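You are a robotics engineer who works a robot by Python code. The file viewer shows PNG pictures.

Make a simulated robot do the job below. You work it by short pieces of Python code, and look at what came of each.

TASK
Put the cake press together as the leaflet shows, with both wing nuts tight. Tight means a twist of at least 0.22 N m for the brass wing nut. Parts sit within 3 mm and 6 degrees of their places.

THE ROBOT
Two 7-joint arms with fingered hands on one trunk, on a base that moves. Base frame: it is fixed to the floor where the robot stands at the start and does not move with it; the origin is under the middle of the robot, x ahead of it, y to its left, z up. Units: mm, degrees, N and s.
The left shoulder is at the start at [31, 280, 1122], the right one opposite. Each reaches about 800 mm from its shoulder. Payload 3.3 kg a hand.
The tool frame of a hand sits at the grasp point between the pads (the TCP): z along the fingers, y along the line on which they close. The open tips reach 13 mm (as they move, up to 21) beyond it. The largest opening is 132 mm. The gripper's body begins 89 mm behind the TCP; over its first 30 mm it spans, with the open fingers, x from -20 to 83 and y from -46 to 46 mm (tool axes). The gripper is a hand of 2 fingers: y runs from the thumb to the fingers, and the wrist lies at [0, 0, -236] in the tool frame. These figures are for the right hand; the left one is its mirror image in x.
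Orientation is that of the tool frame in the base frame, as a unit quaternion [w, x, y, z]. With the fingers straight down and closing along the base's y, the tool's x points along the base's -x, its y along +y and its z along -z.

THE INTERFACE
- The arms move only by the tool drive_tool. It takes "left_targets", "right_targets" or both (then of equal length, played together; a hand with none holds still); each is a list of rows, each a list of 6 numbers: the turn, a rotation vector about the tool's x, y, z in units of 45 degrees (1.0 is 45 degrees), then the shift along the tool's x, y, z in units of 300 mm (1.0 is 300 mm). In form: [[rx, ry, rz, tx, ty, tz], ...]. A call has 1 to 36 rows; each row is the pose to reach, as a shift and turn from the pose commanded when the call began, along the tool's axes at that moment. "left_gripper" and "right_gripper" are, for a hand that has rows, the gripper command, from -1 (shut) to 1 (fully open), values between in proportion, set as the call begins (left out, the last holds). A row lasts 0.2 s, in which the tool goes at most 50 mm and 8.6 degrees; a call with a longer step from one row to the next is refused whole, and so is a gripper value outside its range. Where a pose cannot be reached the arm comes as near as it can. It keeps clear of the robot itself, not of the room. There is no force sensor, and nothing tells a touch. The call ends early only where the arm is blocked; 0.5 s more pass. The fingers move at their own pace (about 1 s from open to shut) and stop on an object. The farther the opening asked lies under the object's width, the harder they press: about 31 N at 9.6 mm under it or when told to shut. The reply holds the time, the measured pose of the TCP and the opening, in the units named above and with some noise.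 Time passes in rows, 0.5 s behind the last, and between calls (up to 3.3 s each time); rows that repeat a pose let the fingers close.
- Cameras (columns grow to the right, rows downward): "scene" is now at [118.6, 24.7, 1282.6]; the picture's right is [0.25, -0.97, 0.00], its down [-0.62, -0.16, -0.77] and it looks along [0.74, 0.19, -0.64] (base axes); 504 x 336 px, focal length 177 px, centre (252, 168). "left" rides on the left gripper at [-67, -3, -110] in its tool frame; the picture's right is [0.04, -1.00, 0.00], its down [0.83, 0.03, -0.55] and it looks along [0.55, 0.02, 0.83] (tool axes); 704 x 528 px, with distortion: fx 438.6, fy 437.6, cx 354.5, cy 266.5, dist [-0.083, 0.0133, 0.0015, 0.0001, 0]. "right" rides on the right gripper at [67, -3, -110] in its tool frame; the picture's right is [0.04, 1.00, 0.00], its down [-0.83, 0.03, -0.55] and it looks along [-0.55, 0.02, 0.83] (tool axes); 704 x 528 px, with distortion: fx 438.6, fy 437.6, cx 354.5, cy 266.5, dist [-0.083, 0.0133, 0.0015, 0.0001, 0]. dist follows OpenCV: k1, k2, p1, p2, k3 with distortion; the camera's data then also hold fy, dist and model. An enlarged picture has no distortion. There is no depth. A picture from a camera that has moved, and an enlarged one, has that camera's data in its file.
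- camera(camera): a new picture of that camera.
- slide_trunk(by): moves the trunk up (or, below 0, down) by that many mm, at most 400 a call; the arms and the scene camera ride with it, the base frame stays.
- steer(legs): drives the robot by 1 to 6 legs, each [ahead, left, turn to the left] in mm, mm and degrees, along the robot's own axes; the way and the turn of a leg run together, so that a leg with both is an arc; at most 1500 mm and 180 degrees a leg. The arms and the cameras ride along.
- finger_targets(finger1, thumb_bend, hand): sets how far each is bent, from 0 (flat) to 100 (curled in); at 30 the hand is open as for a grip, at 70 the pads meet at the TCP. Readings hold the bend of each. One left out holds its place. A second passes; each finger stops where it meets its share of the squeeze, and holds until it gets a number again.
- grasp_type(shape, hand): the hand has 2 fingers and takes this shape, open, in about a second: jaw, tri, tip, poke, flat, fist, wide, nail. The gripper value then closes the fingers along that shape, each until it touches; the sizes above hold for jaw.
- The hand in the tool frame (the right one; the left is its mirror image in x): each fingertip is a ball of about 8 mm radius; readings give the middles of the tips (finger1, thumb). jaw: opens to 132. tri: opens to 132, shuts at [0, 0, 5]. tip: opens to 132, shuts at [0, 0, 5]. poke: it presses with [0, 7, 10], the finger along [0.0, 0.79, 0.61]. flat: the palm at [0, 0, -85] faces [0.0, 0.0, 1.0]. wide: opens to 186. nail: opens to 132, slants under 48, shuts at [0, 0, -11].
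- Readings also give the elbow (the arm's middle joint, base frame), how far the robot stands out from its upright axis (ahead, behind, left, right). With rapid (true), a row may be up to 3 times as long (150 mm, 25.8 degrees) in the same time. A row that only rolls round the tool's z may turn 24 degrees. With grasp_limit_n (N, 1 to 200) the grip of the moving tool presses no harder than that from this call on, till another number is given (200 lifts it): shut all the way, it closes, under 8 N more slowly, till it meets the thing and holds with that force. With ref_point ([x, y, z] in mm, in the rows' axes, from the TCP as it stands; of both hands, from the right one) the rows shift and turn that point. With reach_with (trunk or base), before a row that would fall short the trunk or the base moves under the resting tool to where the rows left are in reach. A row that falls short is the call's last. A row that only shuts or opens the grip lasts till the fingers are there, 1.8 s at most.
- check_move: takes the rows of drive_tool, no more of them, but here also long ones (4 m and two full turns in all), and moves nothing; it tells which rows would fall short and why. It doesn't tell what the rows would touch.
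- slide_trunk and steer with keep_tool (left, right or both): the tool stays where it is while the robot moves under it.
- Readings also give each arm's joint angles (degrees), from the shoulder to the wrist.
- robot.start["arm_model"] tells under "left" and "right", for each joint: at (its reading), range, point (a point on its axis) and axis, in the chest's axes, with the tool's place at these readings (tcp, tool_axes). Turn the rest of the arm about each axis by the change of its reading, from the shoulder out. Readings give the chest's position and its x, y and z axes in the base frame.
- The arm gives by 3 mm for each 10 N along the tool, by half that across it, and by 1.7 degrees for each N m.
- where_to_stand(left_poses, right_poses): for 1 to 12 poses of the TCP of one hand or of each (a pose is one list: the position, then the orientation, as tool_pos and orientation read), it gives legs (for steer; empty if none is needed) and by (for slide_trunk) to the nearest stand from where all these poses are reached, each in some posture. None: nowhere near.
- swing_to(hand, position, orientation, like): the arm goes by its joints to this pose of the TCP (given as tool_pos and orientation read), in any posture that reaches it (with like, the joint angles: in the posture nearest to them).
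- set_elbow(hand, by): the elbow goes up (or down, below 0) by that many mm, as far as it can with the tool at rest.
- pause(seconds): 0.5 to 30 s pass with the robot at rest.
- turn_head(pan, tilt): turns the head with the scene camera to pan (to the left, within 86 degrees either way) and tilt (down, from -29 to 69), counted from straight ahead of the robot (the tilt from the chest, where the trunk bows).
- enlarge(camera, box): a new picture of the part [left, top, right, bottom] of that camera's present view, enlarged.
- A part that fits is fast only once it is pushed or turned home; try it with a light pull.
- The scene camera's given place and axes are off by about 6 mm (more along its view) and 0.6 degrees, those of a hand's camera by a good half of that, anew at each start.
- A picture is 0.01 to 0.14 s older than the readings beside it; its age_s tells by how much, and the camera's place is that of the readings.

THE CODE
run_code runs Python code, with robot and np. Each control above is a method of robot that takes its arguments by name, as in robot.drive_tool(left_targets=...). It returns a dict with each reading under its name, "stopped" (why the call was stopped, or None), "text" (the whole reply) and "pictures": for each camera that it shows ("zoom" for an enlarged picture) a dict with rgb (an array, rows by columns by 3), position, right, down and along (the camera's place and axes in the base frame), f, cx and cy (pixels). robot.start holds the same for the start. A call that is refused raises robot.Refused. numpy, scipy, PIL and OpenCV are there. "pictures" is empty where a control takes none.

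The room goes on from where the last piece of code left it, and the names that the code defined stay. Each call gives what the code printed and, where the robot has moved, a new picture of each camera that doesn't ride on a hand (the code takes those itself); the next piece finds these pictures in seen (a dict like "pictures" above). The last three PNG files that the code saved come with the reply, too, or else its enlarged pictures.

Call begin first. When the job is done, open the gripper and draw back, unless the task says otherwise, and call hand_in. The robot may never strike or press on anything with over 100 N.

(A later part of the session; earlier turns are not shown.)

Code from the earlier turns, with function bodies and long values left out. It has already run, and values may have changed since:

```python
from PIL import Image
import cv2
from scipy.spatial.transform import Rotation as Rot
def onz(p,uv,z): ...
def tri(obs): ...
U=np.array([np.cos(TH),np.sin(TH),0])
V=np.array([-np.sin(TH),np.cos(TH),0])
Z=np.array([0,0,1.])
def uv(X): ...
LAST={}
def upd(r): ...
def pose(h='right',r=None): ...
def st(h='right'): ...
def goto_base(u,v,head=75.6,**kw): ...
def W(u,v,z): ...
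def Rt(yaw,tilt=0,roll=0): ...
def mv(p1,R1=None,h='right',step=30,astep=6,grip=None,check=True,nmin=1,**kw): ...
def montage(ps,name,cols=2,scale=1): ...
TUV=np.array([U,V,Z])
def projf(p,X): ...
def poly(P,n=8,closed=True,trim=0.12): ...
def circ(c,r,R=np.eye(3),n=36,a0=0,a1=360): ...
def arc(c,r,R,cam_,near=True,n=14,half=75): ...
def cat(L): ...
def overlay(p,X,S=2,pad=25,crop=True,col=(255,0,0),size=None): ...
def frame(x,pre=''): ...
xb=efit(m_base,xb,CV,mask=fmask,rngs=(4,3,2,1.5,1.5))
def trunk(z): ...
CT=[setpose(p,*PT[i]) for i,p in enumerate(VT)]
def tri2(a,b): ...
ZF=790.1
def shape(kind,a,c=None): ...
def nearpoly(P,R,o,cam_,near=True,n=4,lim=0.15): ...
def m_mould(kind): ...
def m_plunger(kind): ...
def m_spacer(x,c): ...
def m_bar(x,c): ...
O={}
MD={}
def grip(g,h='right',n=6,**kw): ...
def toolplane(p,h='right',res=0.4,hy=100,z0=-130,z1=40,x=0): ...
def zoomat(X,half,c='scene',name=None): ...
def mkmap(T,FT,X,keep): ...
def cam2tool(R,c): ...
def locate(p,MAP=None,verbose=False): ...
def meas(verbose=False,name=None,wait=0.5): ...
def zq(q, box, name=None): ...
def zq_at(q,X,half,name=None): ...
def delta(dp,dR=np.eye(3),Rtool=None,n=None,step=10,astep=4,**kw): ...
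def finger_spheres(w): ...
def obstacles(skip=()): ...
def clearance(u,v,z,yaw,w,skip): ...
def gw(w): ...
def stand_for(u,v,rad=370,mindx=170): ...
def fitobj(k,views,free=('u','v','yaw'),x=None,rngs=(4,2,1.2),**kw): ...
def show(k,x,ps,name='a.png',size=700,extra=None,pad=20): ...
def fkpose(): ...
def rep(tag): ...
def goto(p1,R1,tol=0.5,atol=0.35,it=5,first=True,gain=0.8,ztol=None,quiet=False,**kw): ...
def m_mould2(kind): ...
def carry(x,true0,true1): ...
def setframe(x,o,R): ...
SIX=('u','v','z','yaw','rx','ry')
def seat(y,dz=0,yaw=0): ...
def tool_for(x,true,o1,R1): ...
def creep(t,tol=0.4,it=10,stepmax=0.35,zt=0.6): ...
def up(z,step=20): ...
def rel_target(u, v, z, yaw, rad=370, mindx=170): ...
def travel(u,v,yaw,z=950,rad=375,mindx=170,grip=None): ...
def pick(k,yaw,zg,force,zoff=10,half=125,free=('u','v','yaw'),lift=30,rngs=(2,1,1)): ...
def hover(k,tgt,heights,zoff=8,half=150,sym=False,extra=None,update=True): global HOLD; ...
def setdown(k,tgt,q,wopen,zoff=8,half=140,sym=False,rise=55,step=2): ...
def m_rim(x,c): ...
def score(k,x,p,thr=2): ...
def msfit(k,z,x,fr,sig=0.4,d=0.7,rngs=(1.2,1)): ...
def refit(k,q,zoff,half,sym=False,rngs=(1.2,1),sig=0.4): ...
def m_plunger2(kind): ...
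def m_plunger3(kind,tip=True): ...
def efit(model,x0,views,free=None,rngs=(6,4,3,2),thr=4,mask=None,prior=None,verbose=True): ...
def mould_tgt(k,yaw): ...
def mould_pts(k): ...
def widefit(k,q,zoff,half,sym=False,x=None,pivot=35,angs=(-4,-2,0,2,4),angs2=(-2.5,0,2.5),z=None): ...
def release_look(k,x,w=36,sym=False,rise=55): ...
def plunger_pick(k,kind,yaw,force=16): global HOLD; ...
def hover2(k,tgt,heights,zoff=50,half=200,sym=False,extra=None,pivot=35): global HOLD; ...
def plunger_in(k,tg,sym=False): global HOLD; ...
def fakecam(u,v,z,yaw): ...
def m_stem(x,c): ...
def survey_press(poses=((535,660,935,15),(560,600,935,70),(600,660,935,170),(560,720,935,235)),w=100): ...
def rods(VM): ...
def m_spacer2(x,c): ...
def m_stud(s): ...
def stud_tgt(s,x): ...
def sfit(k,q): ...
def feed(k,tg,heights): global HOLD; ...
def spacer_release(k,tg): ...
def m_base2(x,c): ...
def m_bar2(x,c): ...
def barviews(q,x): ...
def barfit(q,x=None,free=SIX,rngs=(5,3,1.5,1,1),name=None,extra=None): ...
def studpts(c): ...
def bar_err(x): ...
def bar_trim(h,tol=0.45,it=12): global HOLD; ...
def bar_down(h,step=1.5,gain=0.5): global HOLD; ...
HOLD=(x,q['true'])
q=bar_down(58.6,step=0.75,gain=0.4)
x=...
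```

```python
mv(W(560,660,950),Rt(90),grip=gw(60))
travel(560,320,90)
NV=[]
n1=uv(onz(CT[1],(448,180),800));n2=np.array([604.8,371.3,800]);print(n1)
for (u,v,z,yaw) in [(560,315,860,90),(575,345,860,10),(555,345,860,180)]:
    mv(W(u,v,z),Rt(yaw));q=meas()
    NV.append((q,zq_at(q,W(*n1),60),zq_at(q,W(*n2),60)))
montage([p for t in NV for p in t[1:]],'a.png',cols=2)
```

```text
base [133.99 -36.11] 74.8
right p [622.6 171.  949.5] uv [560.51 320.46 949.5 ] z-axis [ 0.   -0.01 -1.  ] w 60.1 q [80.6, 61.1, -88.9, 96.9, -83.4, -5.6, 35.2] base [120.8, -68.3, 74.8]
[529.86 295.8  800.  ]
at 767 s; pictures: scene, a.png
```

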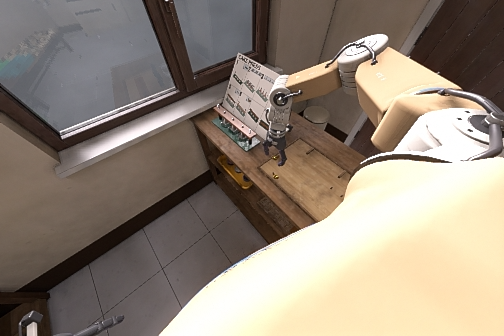

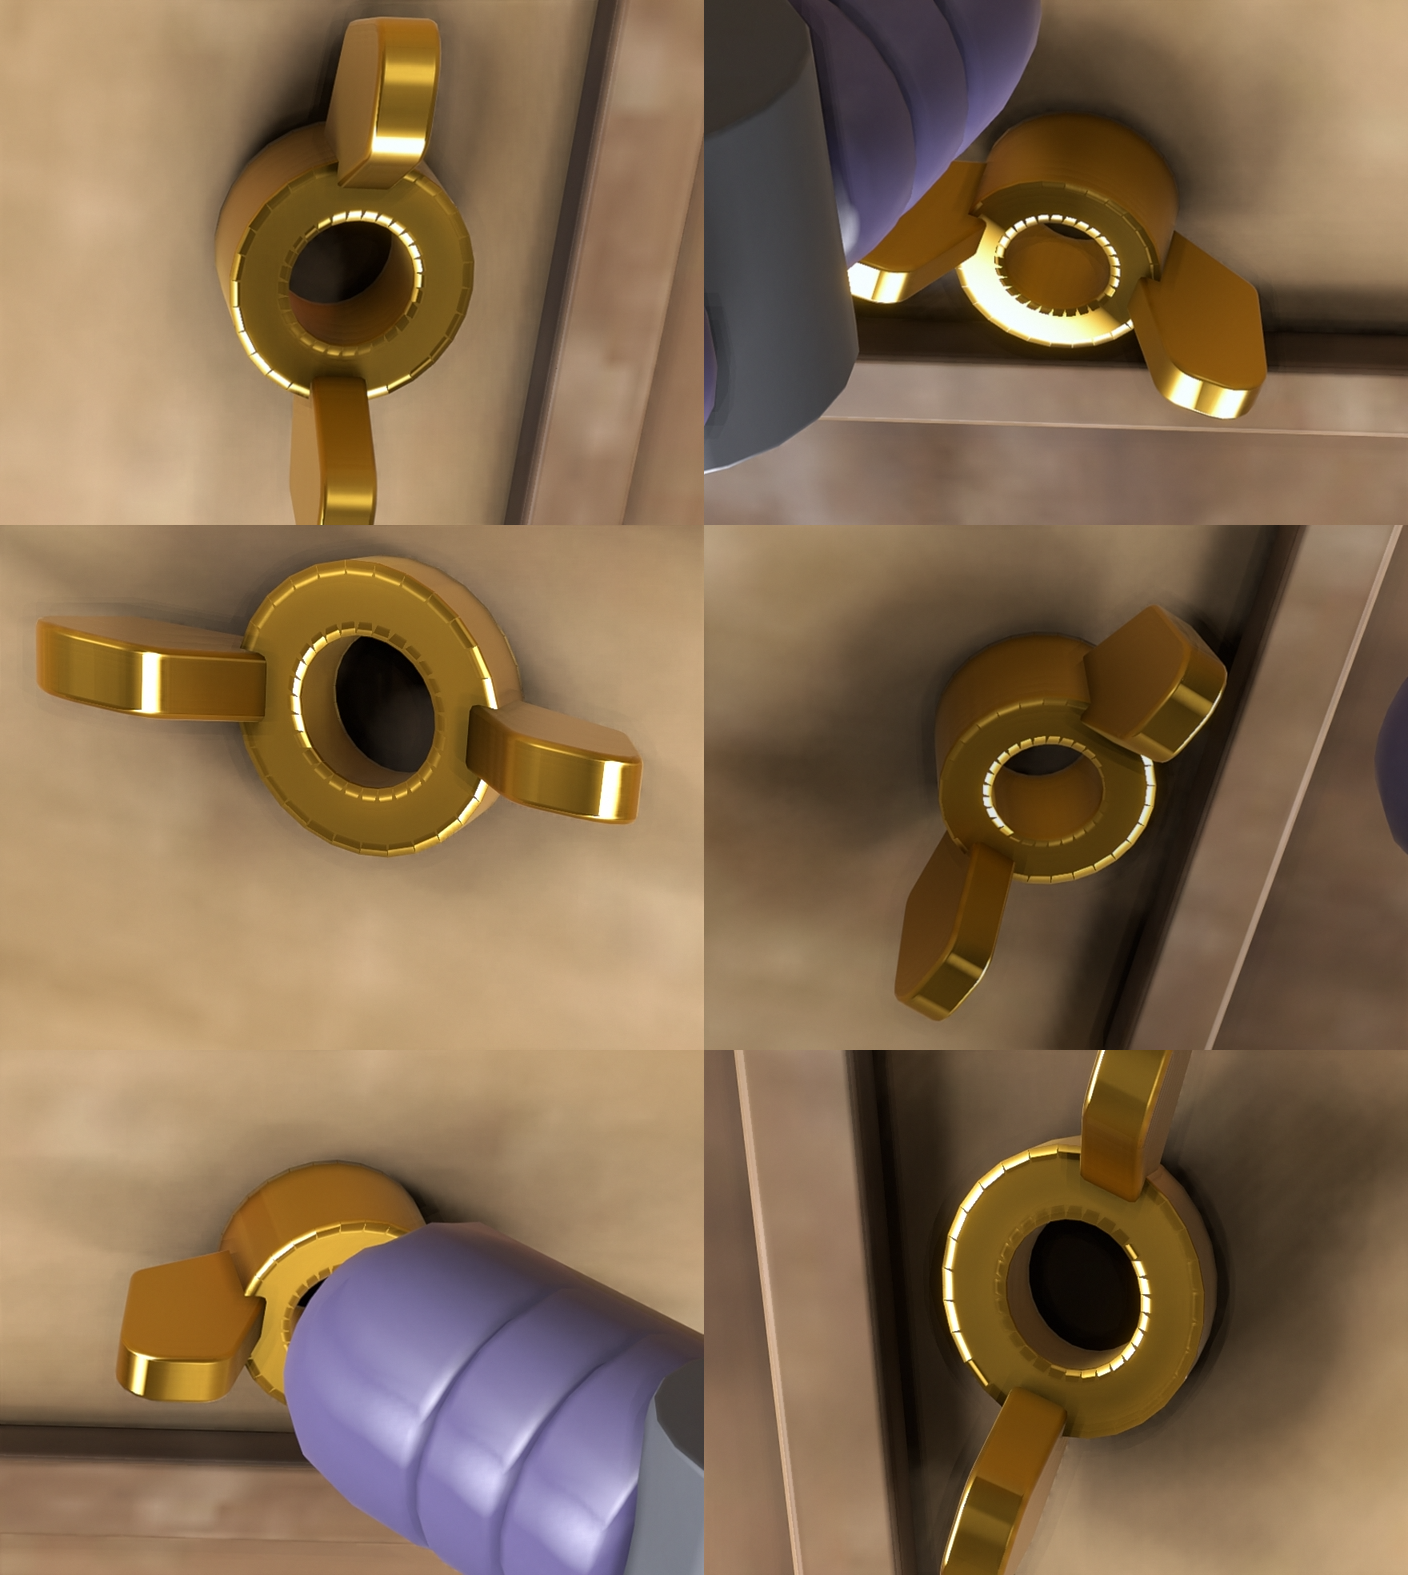

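```python
A,B=NV[0][1:];C,D=NV[1][1:];E,F=NV[2][1:]
c1,e=tri([(A,(351,283)),(C,(369,186))]);print(uv(c1),e)
c2,e=tri([(B,(353,264)),(D,(341,268)),(F,(369,243))]);print(uv(c2),e)
a,_=tri([(A,(367,186)),(C,(265,162))]);b,_=tri([(A,(339,378)),(C,(469,215))]);d=uv(b-a);print(uv(a),uv(b),np.degrees(np.arctan2(d[1],d[0])))
a2,_=tri([(D,(400,192)),(F,(407,146))]);b2,_=tri([(D,(288,325)),(F,(336,344))]);d2=uv(b2-a2);print(uv(a2),uv(b2),np.degrees(np.arctan2(d2[1],d2[0])))
def planeview(p,o,ax,ay,hx=26,y0=-4,y1=28,res=0.06):
    xs=np.arange(-hx,hx,res);ys=np.arange(y1,y0,-res)
    X=o+xs[None,:,None]*ax+ys[:,None,None]*ay;m=projf(p,X).astype(np.float32);im=cv2.remap(p['rgb'],m[...,0],m[...,1],cv2.INTER_CUBIC)
    for x in range(-25,26,5): cv2.line(im,(int((x+hx)/res),0),(int((x+hx)/res),2000),(0,255,0) if x else (255,0,0),1)
    for y in range(0,y1,5): cv2.line(im,(0,int((y1-y)/res)),(2000,int((y1-y)/res)),(0,255,0) if y else (255,0,0),1)
    return im
ax=(b2-a2);ax[2]=0;ax/=np.linalg.norm(ax);n=np.cross(Z,ax);n*=np.sign(n@(B['position']-c2))
Image.fromarray(planeview(B,np.r_[c2[:2],ZF]+2*n,ax,Z)).save('a.png')
```

```text
[529.75 296.72 800.56] [0.0, 0.0]
[604.66 370.41 801.16] [0.1, 0.2, 0.2]
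[529.71 290.04 800.87] [529.87 303.34 801.23] 89.3114478792781
[608.12 373.99 780.93] [601.18 367.41 817.2 ] -136.49974122178813
at 767 s; pictures: a.png
```

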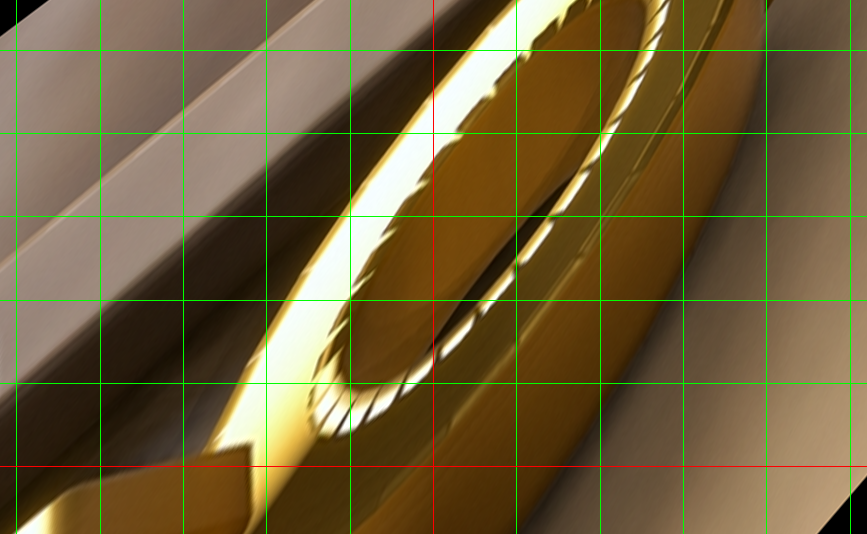

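```python
a2,_=tri([(D,(400,192)),(F,(336,344))]);b2,_=tri([(D,(288,325)),(F,(407,146))]);d2=uv(b2-a2);print(uv(a2),uv(b2),np.degrees(np.arctan2(d2[1],d2[0])))
ax=(b2-a2);ax[2]=0;ax/=np.linalg.norm(ax);n=np.cross(Z,ax);n*=np.sign(n@(B['position']-c2))
im1=planeview(B,np.r_[c2[:2],ZF]+2*n,ax,Z)
ax1=V;n1_=U*np.sign(U@(E['position']-c1))
im2=planeview(E,np.r_[c1[:2],ZF]+2*n1_,ax1,Z)
montage([im1,im2],'a.png',cols=1)
def m_nut0(x,c):
    o,R=frame(x);T=lambda P:np.array(P,float)@R.T+o
    return cat([arc(T([0,0,x['H']-0.3]),x['a'],R,c,False,14,80),arc(T([0,0,0.3]),x['a'],R,c,True,10,60),arc(T([0,0,x['H']-0.4]),x['r'],R,c,True,10,70),arc(T([0,0,x['hb']]),x['r'],R,c,False,8,45)])
xn1=efit(m_nut0,dict(u=529.75,v=296.72,z=ZF,H=10.7,a=9,r=4.5,hb=0.5),[A,C],free=['u','v','H','a','r'],rngs=(2,1.5,1),thr=2)
xn2=efit(m_nut0,dict(u=604.66,v=370.41,z=ZF,H=10.7,a=9,r=4.5,hb=0.5),[B,D,F],free=['u','v','H','a','r'],rngs=(2,1.5,1),thr=2)
montage([overlay(p,m_nut0(x,p['position'])[0],crop=False,S=0.8) for p,x in((A,xn1),(D,xn2))],'b.png')
```

```text
[598.32 373.43 798.93] [610.39 367.57 801.66] -25.916309145256676
{'u': 529.82, 'v': 296.67, 'H': 11.38, 'a': 8.48, 'r': 4.41} n 81 med 0.14
{'u': 604.66, 'v': 370.56, 'H': 10.67, 'a': 8.73, 'r': 4.65} n 117 med 0.19
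at 767 s; pictures: a.png, b.png
```

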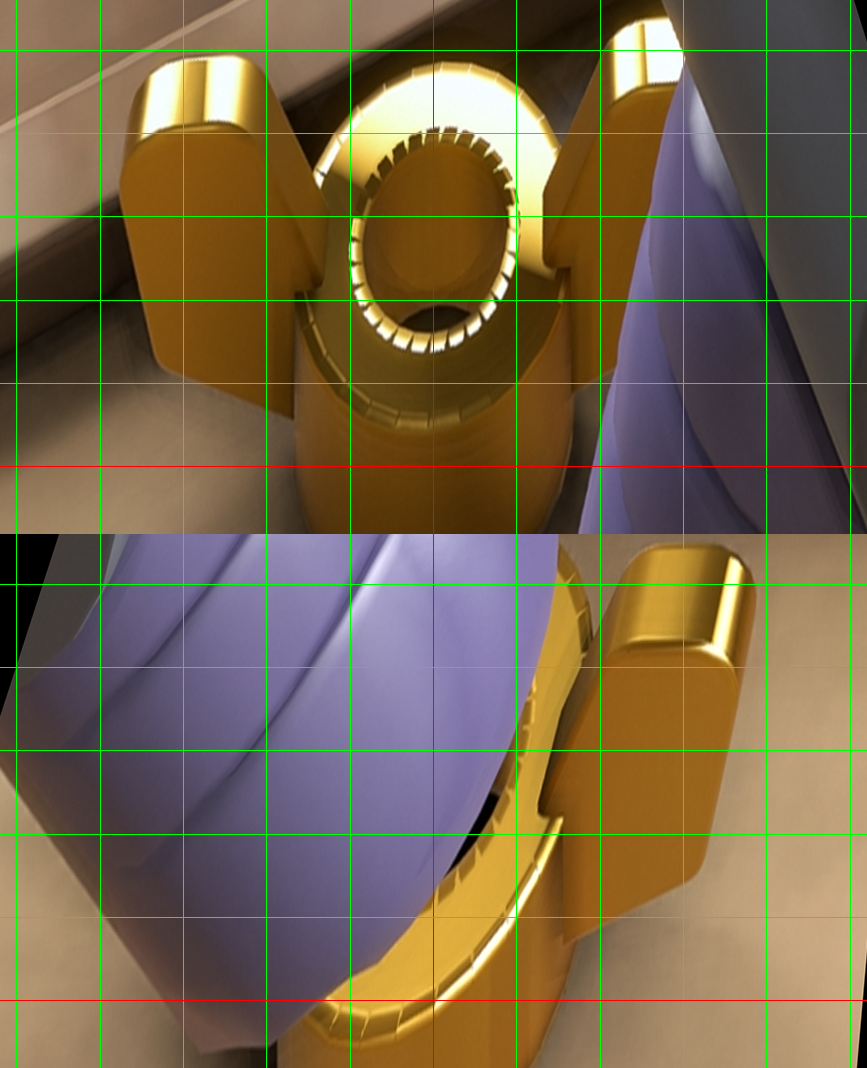

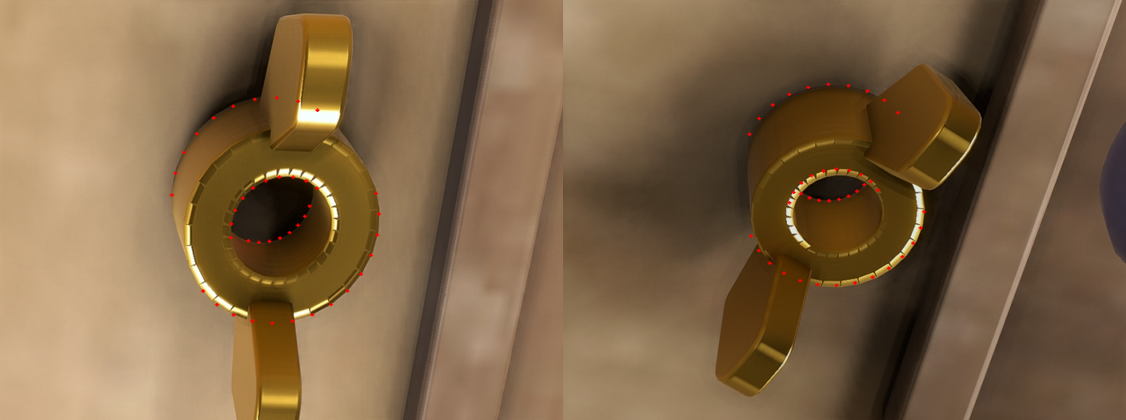

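```python
WP=np.array([(8.4,3.0),(16.3,5.7),(18.7,17.0),(17.3,19.9),(14.5,20.7),(11.6,20.5),(10.6,19.0),(6.7,11.0)])
def m_nut(x,c):
    o,R=frame(x);T=lambda P:np.array(P,float)@R.T+o;cl=R.T@(c-o);L=[];a0=x.get('az',None)
    if a0 is None: a0=np.degrees(np.arctan2(cl[1],cl[0]))
    def ring(z,r,ac,half,n):
        an=np.linspace(ac-half,ac+half,n);an=an[abs(np.sin(np.radians(an)))>0.42];a=np.radians(an)
        return T(np.c_[r*np.cos(a),r*np.sin(a),0*a+z]),np.c_[-np.sin(a),np.cos(a),0*a]@R.T
    L+=[ring(x['H']-0.3,x['a'],a0+180,80,17),ring(0.3,x['a'],a0,60,13)]
    if not x.get('nobore'): L.append(circ(T([0,0,x['H']-0.5]),x['r'],R,9,a0-60,a0+75))
    sy=np.sign(np.sin(np.radians(a0)));side=abs(np.sin(np.radians(a0)))>0.6
    for s in(1,-1):
        P3=lambda i,y:[s*WP[i,0],y,WP[i,1]]
        for y in((-sy*2,) if side else (2,-2)):
            L.append(poly(T([P3(6,y),P3(7,y)]),6,False));L.append(poly(T([P3(3,y),P3(4,y),P3(5,y)]),2,False,0.25))
        if side: L.append(poly(T([P3(0,sy*2),P3(1,sy*2)]),6,False,0.2));L.append(poly(T([P3(6,sy*2),P3(7,sy*2)]),4,False))
    return cat(L)
MD['n1']=MD['n2']=m_nut
nb=dict(z=ZF,H=11,a=8.5,r=4.45)
def nfit(x,views,free=('u','v','yaw'),rngs=(2,1.2,1),prior=None,verbose=True):
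    o,R=frame(x);cl=R.T@(views[0]['position']-o)
    if len(views)==1: x=dict(x,az=float(np.degrees(np.arctan2(cl[1],cl[0]))))
    x=efit(m_nut,x,views,free=list(free),rngs=rngs,thr=3,prior=prior,verbose=verbose);x.pop('az',None);return x
N1=nfit(dict(nb,u=529.8,v=296.7,yaw=89.3),[A,C]);N2=nfit(dict(nb,u=604.66,v=370.5,yaw=-25.9),[B,D,F]);O['n1']=N1;O['n2']=N2
montage([overlay(p,m_nut(x,p['position'])[0],crop=False,S=0.8) for p,x in((A,N1),(C,N1),(B,N2),(D,N2))],'a.png')
# rim: top inner edge, two views each
def m_line(x,c): return poly(np.array([W(x['u0'],x['v0'],x['z']),W(x['u1'],x['v1'],x['z'])]),20,False)
for z_ in (794,797,800): print(z_,uv(onz(A,(592,200),z_)),uv(onz(E,(600,330),z_)),'|',uv(onz(B,(500,366),z_)),uv(onz(F,(155,200),z_)),uv(onz(D,(505,200),z_)))
```

```text
{'u': 529.83, 'v': 296.62, 'yaw': 90.39} n 132 med 0.22
{'u': 604.54, 'v': 370.3, 'yaw': -24.31} n 176 med 0.24
794 [512.1  291.97 794.  ] [521.21 272.38 794.  ] | [594.18 386.19 794.  ] [606.04 385.43 794.  ] [599.79 383.43 794.  ]
797 [512.94 291.22 797.  ] [522.91 273.63 797.  ] | [593.64 383.86 797.  ] [606.31 384.78 797.  ] [598.25 382.58 797.  ]
800 [513.79 290.47 800.  ] [524.62 274.88 800.  ] | [593.11 381.53 800.  ] [606.59 384.13 800.  ] [596.72 381.72 800.  ]
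at 767 s; pictures: a.png
```

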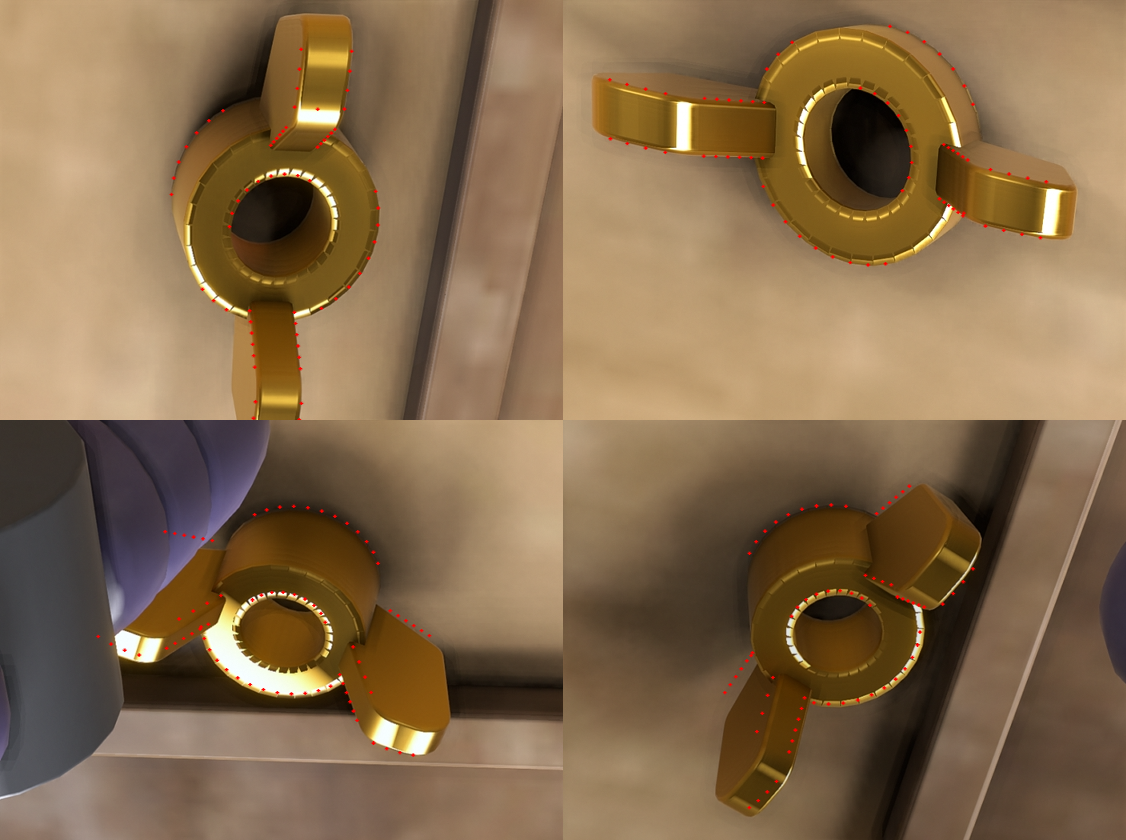

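```python
mv(W(530,297,870),Rt(180),grip=gw(48))
q=goto(W(N1['u'],N1['v'],835),Rt(179.8),tol=0.7,step=12,quiet=True);za=zq_at(q,frame(N1)[0]+10*Z,85)
x=nfit(N1,[za]);print(LAST['right_fingertips'],LAST['right_width'])
Image.fromarray(overlay(za,m_nut(x,za['position'])[0],crop=False,S=1.5)).save('a.png')
o,R=frame(x);n_=R[:,1]*np.sign(R[:,1]@(za['position']-o))
Image.fromarray(planeview(za,o+2*n_,R[:,0],Z)).save('b.png')
```

```text
err [-0.22  0.05  0.46] [-0.09  0.1  -0.32] inl 74
{'u': 529.71, 'v': 296.26, 'yaw': 90.41} n 69 med 0.31
[[0.2, 32.4, 5.3], [-0.7, -33.5, 4.9]] 48.4
at 771 s; pictures: scene, a.png, b.png
```

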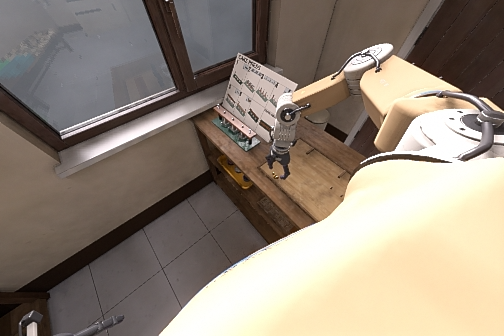

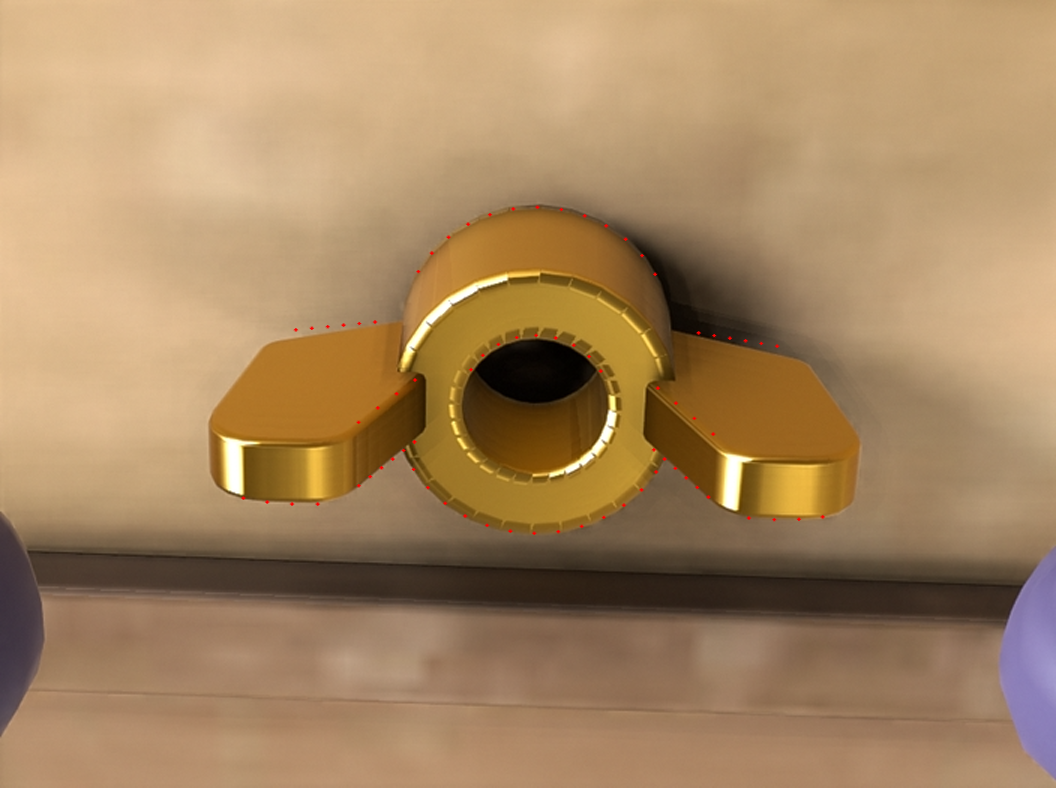

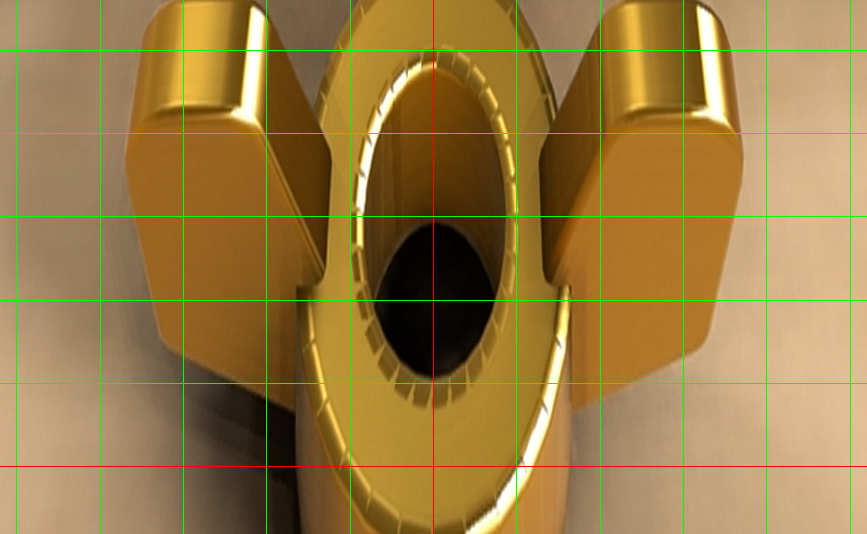

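```python
WP=np.array([(8.3,3.3),(16.2,7.2),(18.5,18.0),(17.3,20.6),(14.5,21.0),(11.6,20.9),(10.3,19.4),(6.5,11.0)])
N1=nfit(x,[za]);O['n1']=N1
def nut6(q,x=None,half=85,sig=2,rngs=(4,2,1.2,1),name=None,extra=None,tries=((0,0),(3,0),(-3,0),(0,4),(0,-4))):
    x=x or carry(*HOLD,q['true']);o,R=frame(x);z=zq_at(q,o+10*R[:,2],half);out=[];Rt_=q['true'][1]
    for a,b in tries:
        D=Rot.from_rotvec(a*Rt_[:,0]+b*Rt_[:,1],degrees=True).as_matrix();pv=o+12*R[:,2];y=setframe(x,pv+D@(o-pv),D@R)
        y=nfit(y,[z],free=SIX,rngs=rngs,prior={f:(y[f],sig) for f in('rx','ry')},verbose=False);out.append((score('n1',y,z),y))
    out.sort(key=lambda t:-t[0]);y=out[0][1];o,R=frame(y)
    print('nut',[round(s,2) for s,_ in out],uv(o),'yaw %.1f'%y['yaw'],'axis lean deg',np.degrees(uv(R[:,2])[:2]),LAST['right_width'])
    X=m_nut(y,z['position'])[0]
    if extra is not None: X=np.r_[X,extra]
    im=overlay(z,X,crop=False,S=1)
    if name: Image.fromarray(im).save(name)
    return y,im
def nut_pick(k,yaw,force=10,h=12.5):
    global HOLD
    o=O[k];t=W(o['u'],o['v'],ZF+h+5)
    q=goto(t,Rt(yaw),tol=0.6,step=8,quiet=True,it=2);q=creep(t,tol=0.4)
    x0,im0=nut6(q,x=dict(o,rx=0,ry=0))
    print(grip(-1,grasp_limit_n=force,n=7))
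    q1=meas();x1,im1=nut6(q1,x=x0);HOLD=(x1,q1['true'])
    delta(5*Z,step=2.5);delta(15*Z,step=8)
    q=meas();x,im2=nut6(q);HOLD=(x,q['true']);montage([im0,im1,im2],'a.png')
nut_pick('n1',N1['yaw']+90)
```

```text
{'u': 529.69, 'v': 296.2, 'yaw': 90.35} n 70 med 0.23
 err [-0.61  0.06 -0.92] [ 0.12  0.1  -0.27] inl 39
 creep 0 [-0.27  0.12 -0.55]
nut [0.66, 0.64, 0.64, 0.63, 0.62] [530.63 296.22 791.37] yaw 90.6 axis lean deg [-1.94  0.33] 48.4
(32.2, [[0.1, 23.8, 4.2], [-0.4, -22.6, 4.4]], [61.0, 61.0])
nut [0.71, 0.67, 0.66, 0.65, 0.6] [530.74 295.51 792.98] yaw 91.4 axis lean deg [-0.44  1.48] 32.2
nut [0.75, 0.67, 0.66, 0.66, 0.66] [528.92 294.23 812.28] yaw 90.4 axis lean deg [ 2.26 -0.17] 32.2
at 781 s; pictures: scene, a.png
```

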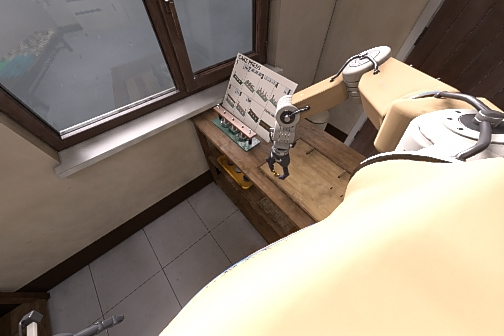

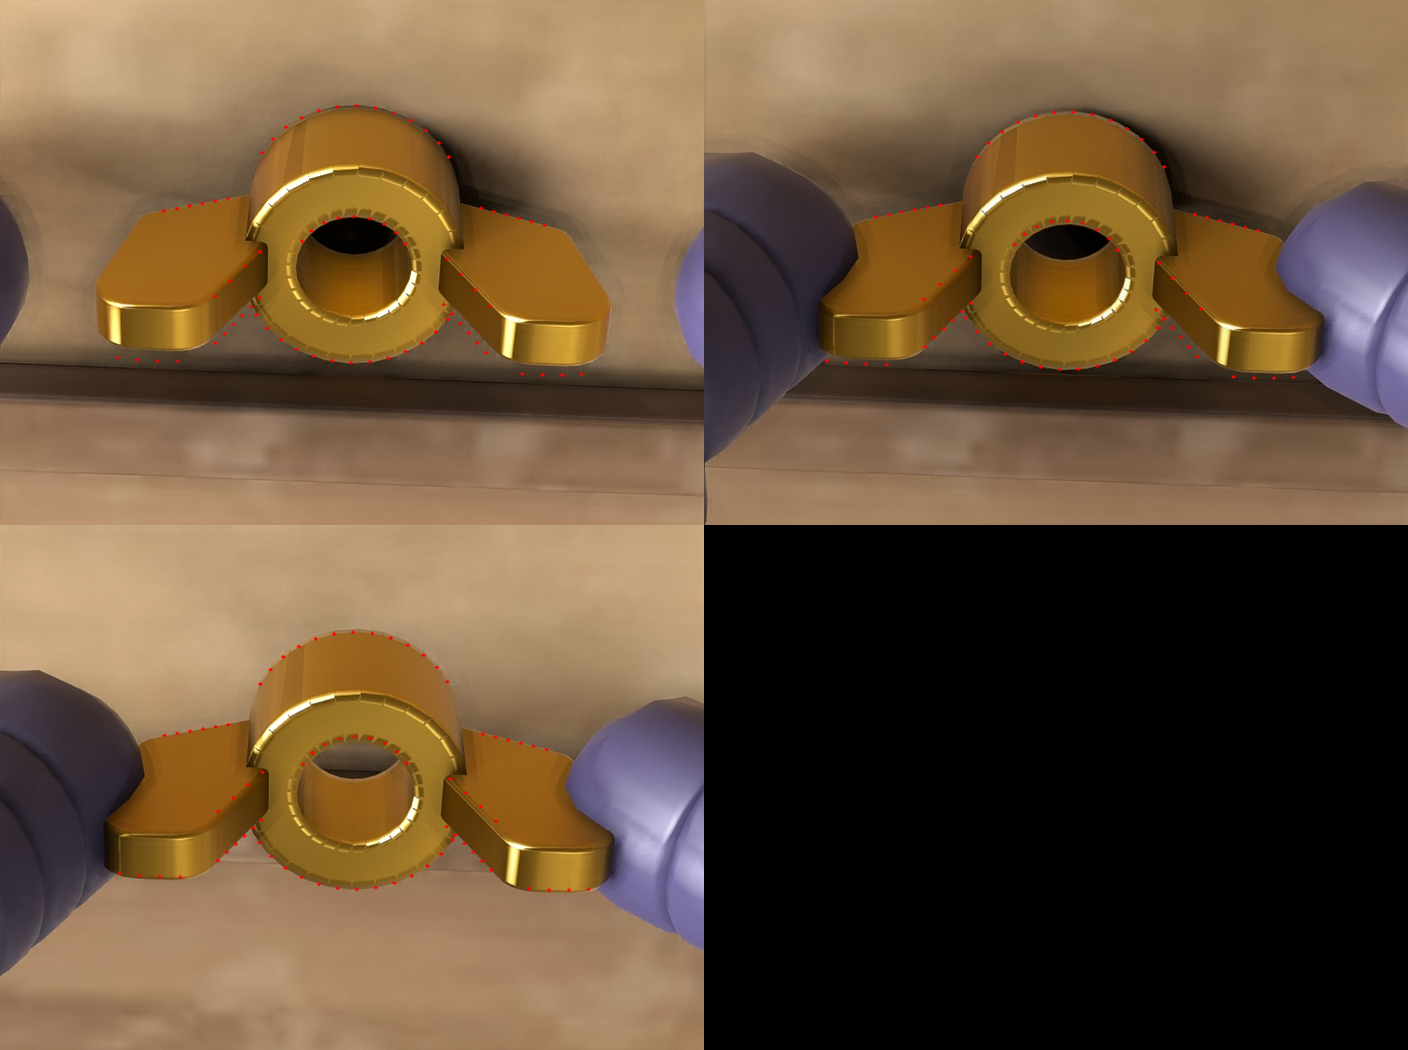

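```python
NS=dict(H=11,a=8.5,r=4.45,w=1.9,b0=3.3,b1=7.2,top=20.3,i0=6.5,i1=10.3,zb=0.3)
def m_nut(x,c):
    g=lambda k:x.get('S'+k,NS[k])
    o,R=frame(x);T=lambda P:np.array(P,float)@R.T+o;cl=R.T@(c-o);L=[];a0=x.get('az',None)
    if a0 is None: a0=np.degrees(np.arctan2(cl[1],cl[0]))
    def ring(z,r,ac,half,n):
        an=np.linspace(ac-half,ac+half,n);an=an[abs(np.sin(np.radians(an)))>0.5];a=np.radians(an)
        return T(np.c_[r*np.cos(a),r*np.sin(a),0*a+z]),np.c_[-np.sin(a),np.cos(a),0*a]@R.T
    L+=[ring(g('H')-0.3,g('a'),a0+180,80,21),ring(g('zb'),g('a'),a0,60,17)]
    if not x.get('nobore'): L.append(circ(T([0,0,g('H')-0.5]),g('r'),R,11,a0-60,a0+72))
    sy=np.sign(np.sin(np.radians(a0)));side=abs(np.sin(np.radians(a0)))>0.6;w=g('w')
    for s in(1,-1):
        for y in((-sy*w,) if side else (w,-w)):
            L.append(poly(T([(s*g('i0'),y,11),(s*g('i1'),y,19)]),6,False,0.2));L.append(poly(T([(s*12.5,y,g('top')),(s*16,y,g('top'))]),5,False,0))
        if side: L.append(poly(T([(s*8.3,sy*w,g('b0')),(s*16.2,sy*w,g('b1'))]),7,False,0.2))
    return cat(L)
MD['n1']=MD['n2']=m_nut
x=efit(m_nut,dict(N1,v=296.4,**{'S'+k:v for k,v in NS.items()}),[A,C,za],free=['u','v','yaw']+['S'+k for k in('H','a','r','w','b0','b1','top','i0','i1')],rngs=(2,1.5,1,0.8),thr=3)
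NS.update({k:x['S'+k] for k in NS})
N1=nfit(N1,[za]);N2=nfit(dict(N2,yaw=-26),[B,D,F]);O['n2']=N2
ims=[overlay(p,m_nut(x_,p['position'])[0],crop=False,S=1) for p,x_ in((za,N1),(D,N2),(B,N2))]
q=meas();x,im=nut6(q,x=dict(carry(*HOLD,q['true']),rx=0,ry=0,z=810.5,u=528.6));HOLD=(x,q['true'])
print('in hand',(frame(x)[0]-q['true'][0])@q['true'][1]);montage(ims+[im],'a.png')
```

```text
{'u': 529.82, 'v': 296.67, 'yaw': 90.46, 'SH': 11.19, 'Sa': 8.51, 'Sr': 4.33, 'Sw': 1.96, 'Sb0': 3.51, 'Sb1': 7.38, 'Stop': 20.6, 'Si0': 6.79, 'Si1': 10.62} n 213 med 0.15
{'u': 529.78, 'v': 296.25, 'yaw': 90.47} n 78 med 0.21
{'u': 604.57, 'v': 370.21, 'yaw': -24.63} n 182 med 0.29
nut [0.76, 0.76, 0.76, 0.76, 0.75] [528.49 294.18 811.03] yaw 90.4 axis lean deg [-0.16 -0.33] 32.2
in hand [-0.45  0.55 17.11]
at 781 s; pictures: scene, a.png
```

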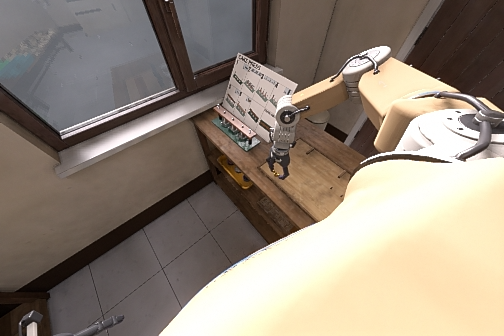

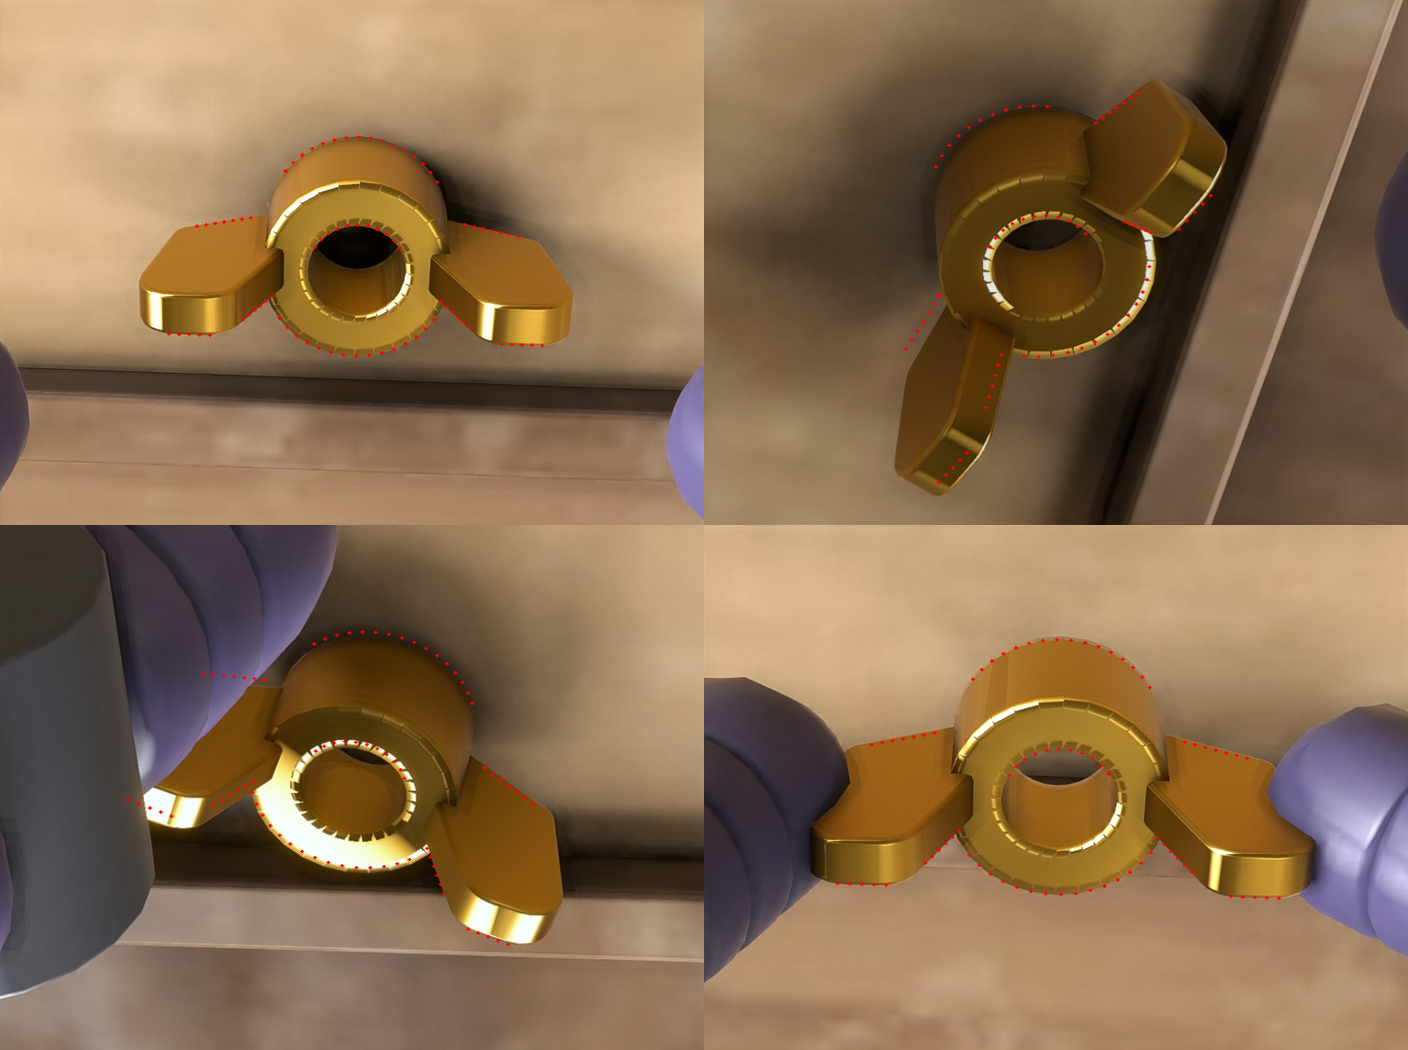

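```python
up(950);mv(W(575,320,950),Rt(180));goto_base(135,525.5-345);st()
xb.update(H=97.15)
SN=seat(-128.3)[0];ZS=889.7
def psi(R): 
    a=-(TUV@R[:,0]);return np.degrees(np.arctan2(a[1],a[0]))
def roll(deg,dz=0,stepdeg=22,dxy=np.zeros(3),**kw):
    # deg>0: clockwise seen from above (about tool +z); dz>0: down
    n=int(np.ceil(abs(deg)/stepdeg));d=pose()[1].T@dxy
    rows=[[0,0,float(deg/45*(i+1)/n),float(d[0]/300*(i+1)/n),float(d[1]/300*(i+1)/n),float(dz/300*(i+1)/n)] for i in range(n)]
    return upd(robot.drive_tool(right_targets=rows,**kw))
mv(np.r_[SN[:2],945],Rt(270));q=goto(np.r_[SN[:2],ZS+17+20],Rt(270),tol=0.5,quiet=True)
ims=[]
for i in range(4):
    if i:
        try: roll(90,dz=0.3)
        except robot.Refused as e: print('refused',e);roll(90,dz=0.3,stepdeg=8)
    q=meas();t,R=q['true'];print('psi %.2f'%psi(R),'tcp-stud',uv(t-SN),'lean',np.degrees(uv(-R[:,2])[:2]),LAST['right_joint angles'],q['inl'])
    x,im=nut6(q,extra=m_stud(-1)(xb,q['position'])[0][-14:],half=100,tries=((0,0),));ims.append(im);print('    in hand',(frame(x)[0]-t)@R)
HOLD=(x,q['true']);montage(ims,'a.png')
```

```text
base [132.15 181.36] 75.7
right p [687.9 378.6 948.2] uv [572.13 537.78 948.2 ] z-axis [ 0. -0. -1.] w 32.2 q [95.8, 61.9, -111.2, 97.8, -73.4, 0.1, -55.3] base [173.1, 142.8, 75.7]
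 err [-0.3  -0.19 -0.13] [-0.23 -0.06  0.08] inl 103
psi -90.07 tcp-stud [  0.33   0.14 134.31] lean [ 0.06 -0.24] [95.4, 63.0, -116.2, 99.0, -67.9, -1.3, -144.8] 94
nut [0.72] [576.41 525.4  910.33] yaw 180.3 axis lean deg [-0.18 -0.53] 32.1
    in hand [-0.27  0.61 16.53]
psi -179.85 tcp-stud [  0.35   0.9  134.68] lean [0.01 0.12] [87.5, 64.0, -104.3, 97.5, -73.3, -3.5, -57.1] 80
nut [0.83] [576.08 525.91 911.37] yaw 89.9 axis lean deg [-0.76 -0.44] 32.1
    in hand [ 0.23  0.43 15.85]
psi 90.16 tcp-stud [ -0.11   0.71 133.86] lean [0.11 0.04] [82.4, 64.1, -98.2, 96.6, -74.9, -5.2, 31.7] 175
nut [0.81] [574.91 526.65 908.85] yaw -0.3 axis lean deg [-0.58  1.67] 32.1
    in hand [-0.48  0.45 17.55]
psi 0.20 tcp-stud [  0.36   0.77 133.49] lean [0.11 0.14] [81.3, 64.0, -96.9, 96.2, -75.4, -5.5, 121.3] 126
nut [0.84] [575.57 526.61 910.34] yaw -90.5 axis lean deg [0.66 1.16] 32.1
    in hand [ 0.25  0.41 15.69]
at 802 s; pictures: scene, a.png
```

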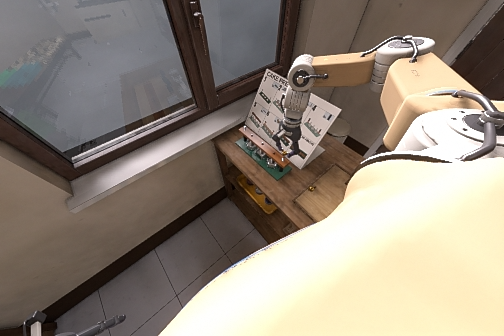

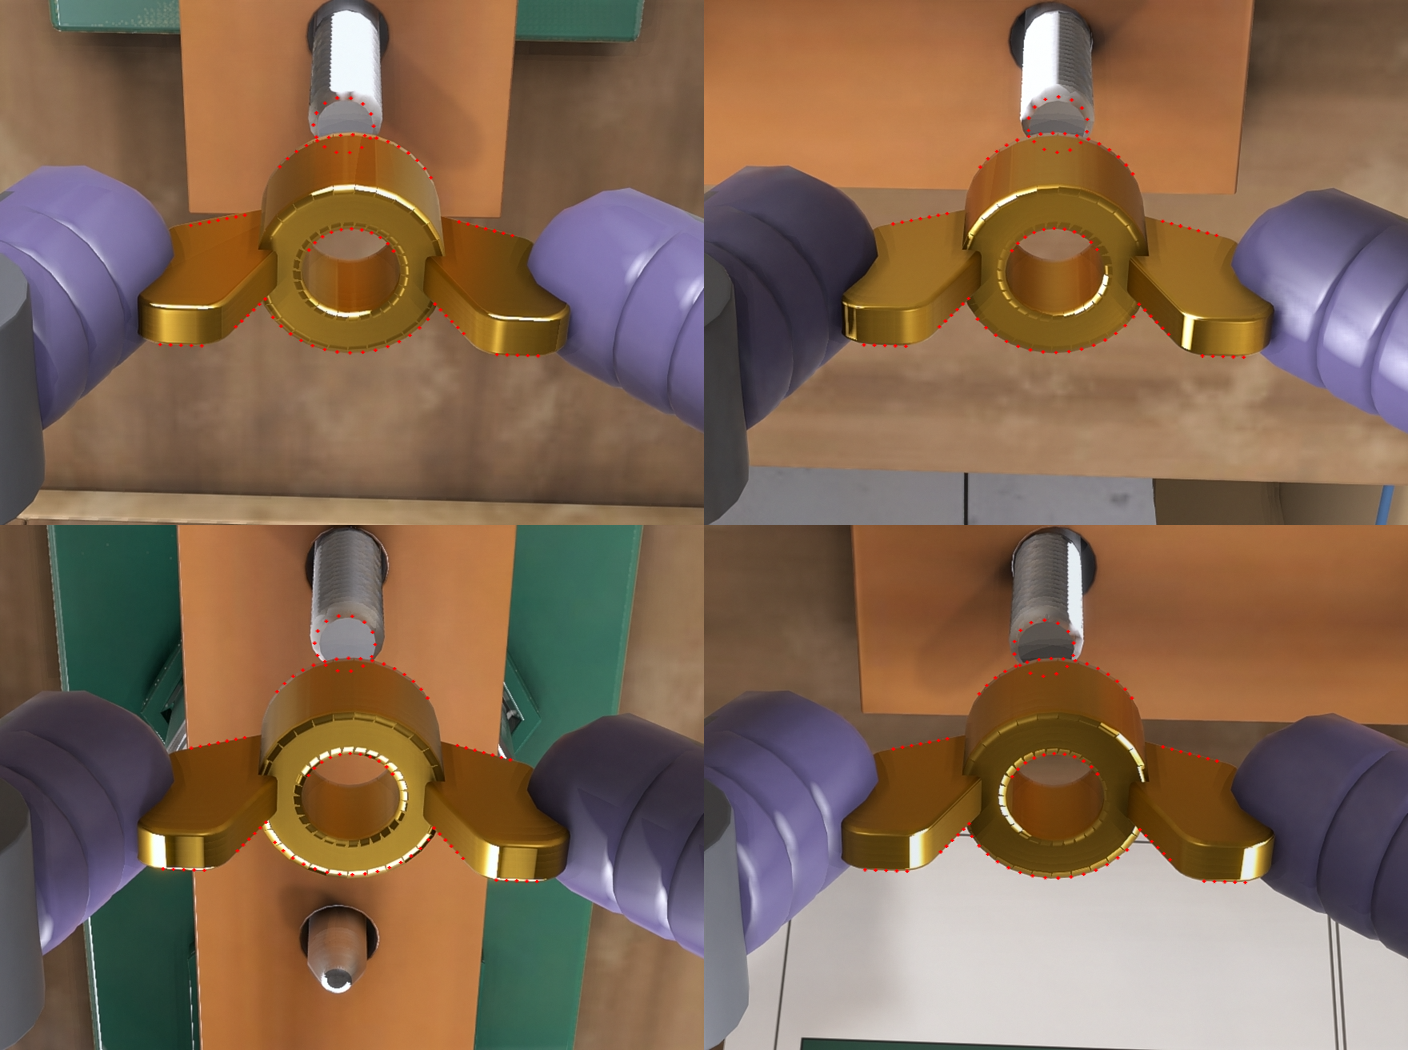

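```python
INH=np.array([-0.3,0.5,16.8])
def nut_now(q,inh=None):
    inh=INH if inh is None else inh
    t,R=q['true'];return setframe(dict(nb),t+R@inh,np.c_[R[:,1],R[:,0],-R[:,2]])
def nut4(q,x=None,half=100,extra=None,free=('u','v','yaw','rx','ry'),sig=1.5,rngs=(4,2,1.2,1)):
    x=x or nut_now(q);z=zq_at(q,frame(x)[0]+10*Z,half)
    y=nfit(x,[z],free=free,rngs=rngs,prior={f:(x[f],sig) for f in('rx','ry') if f in free},verbose=False)
    X=m_nut(y,z['position'])[0]
    if extra is not None: X=np.r_[X,extra]
    return y,overlay(z,X,crop=False,S=1),z
def hubpix(q,z,x):
    a=projf(q,frame(x)[0]+11*frame(x)[1][:,2]);return a
roll(-285);R_=Rt(285)
t=np.r_[SN[:2],ZS+2]-R_@INH*np.array([0.6,0.6,1]);q=goto(t,R_,step=5,tol=0.5,quiet=True,it=3);q=creep(t)
zc=q['true'][0][2];ims=[]
for i in range(5):
    if i: delta(-1.5*Z,n=2);zc-=1.5;q=meas()
    t_,R=q['true'];x,im,z=nut4(q);ims.append(im[60:460,100:600])
    print('cmd %.2f'%(zc-16.8-ZS),'meas %.2f'%(t_[2]-16.8-ZS),'xy',uv(t_-SN)[:2],'nutpix',hubpix(q,z,x),'lean',np.degrees(uv(frame(x)[1][:,2])[:2]),LAST['right_fingertips'],LAST['right_width'])
montage(ims,'a.png',cols=3)
```

```text
err [-0.09 -0.14 -0.27] [-0.14  0.14 -0.3 ] inl 107
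 creep 0 [ 0.   -0.12 -0.29]
cmd 2.29 meas 2.29 xy [-0.34  0.21] nutpix [351.52 236.52] lean [ 0.79 -1.26] [[0.1, 23.8, 4.2], [-0.4, -22.6, 4.4]] 32.1
cmd 0.79 meas 0.84 xy [0.1  0.22] nutpix [351.53 236.54] lean [ 0.97 -1.32] [[0.1, 23.8, 4.2], [-0.4, -22.6, 4.4]] 32.1
cmd -0.71 meas -0.98 xy [-0.18  0.87] nutpix [351.58 236.6 ] lean [ 0.59 -1.26] [[0.1, 23.8, 4.2], [-0.4, -22.6, 4.4]] 32.1
cmd -2.21 meas -2.57 xy [-0.24 -0.27] nutpix [351.6 236.6] lean [ 0.61 -1.29] [[0.1, 23.8, 4.2], [-0.4, -22.6, 4.4]] 32.1
cmd -3.71 meas -4.36 xy [ 0.24 -0.4 ] nutpix [351.54 236.57] lean [ 0.85 -1.32] [[0.1, 23.8, 4.2], [-0.4, -22.6, 4.4]] 32.1
at 814 s; pictures: scene, a.png
```

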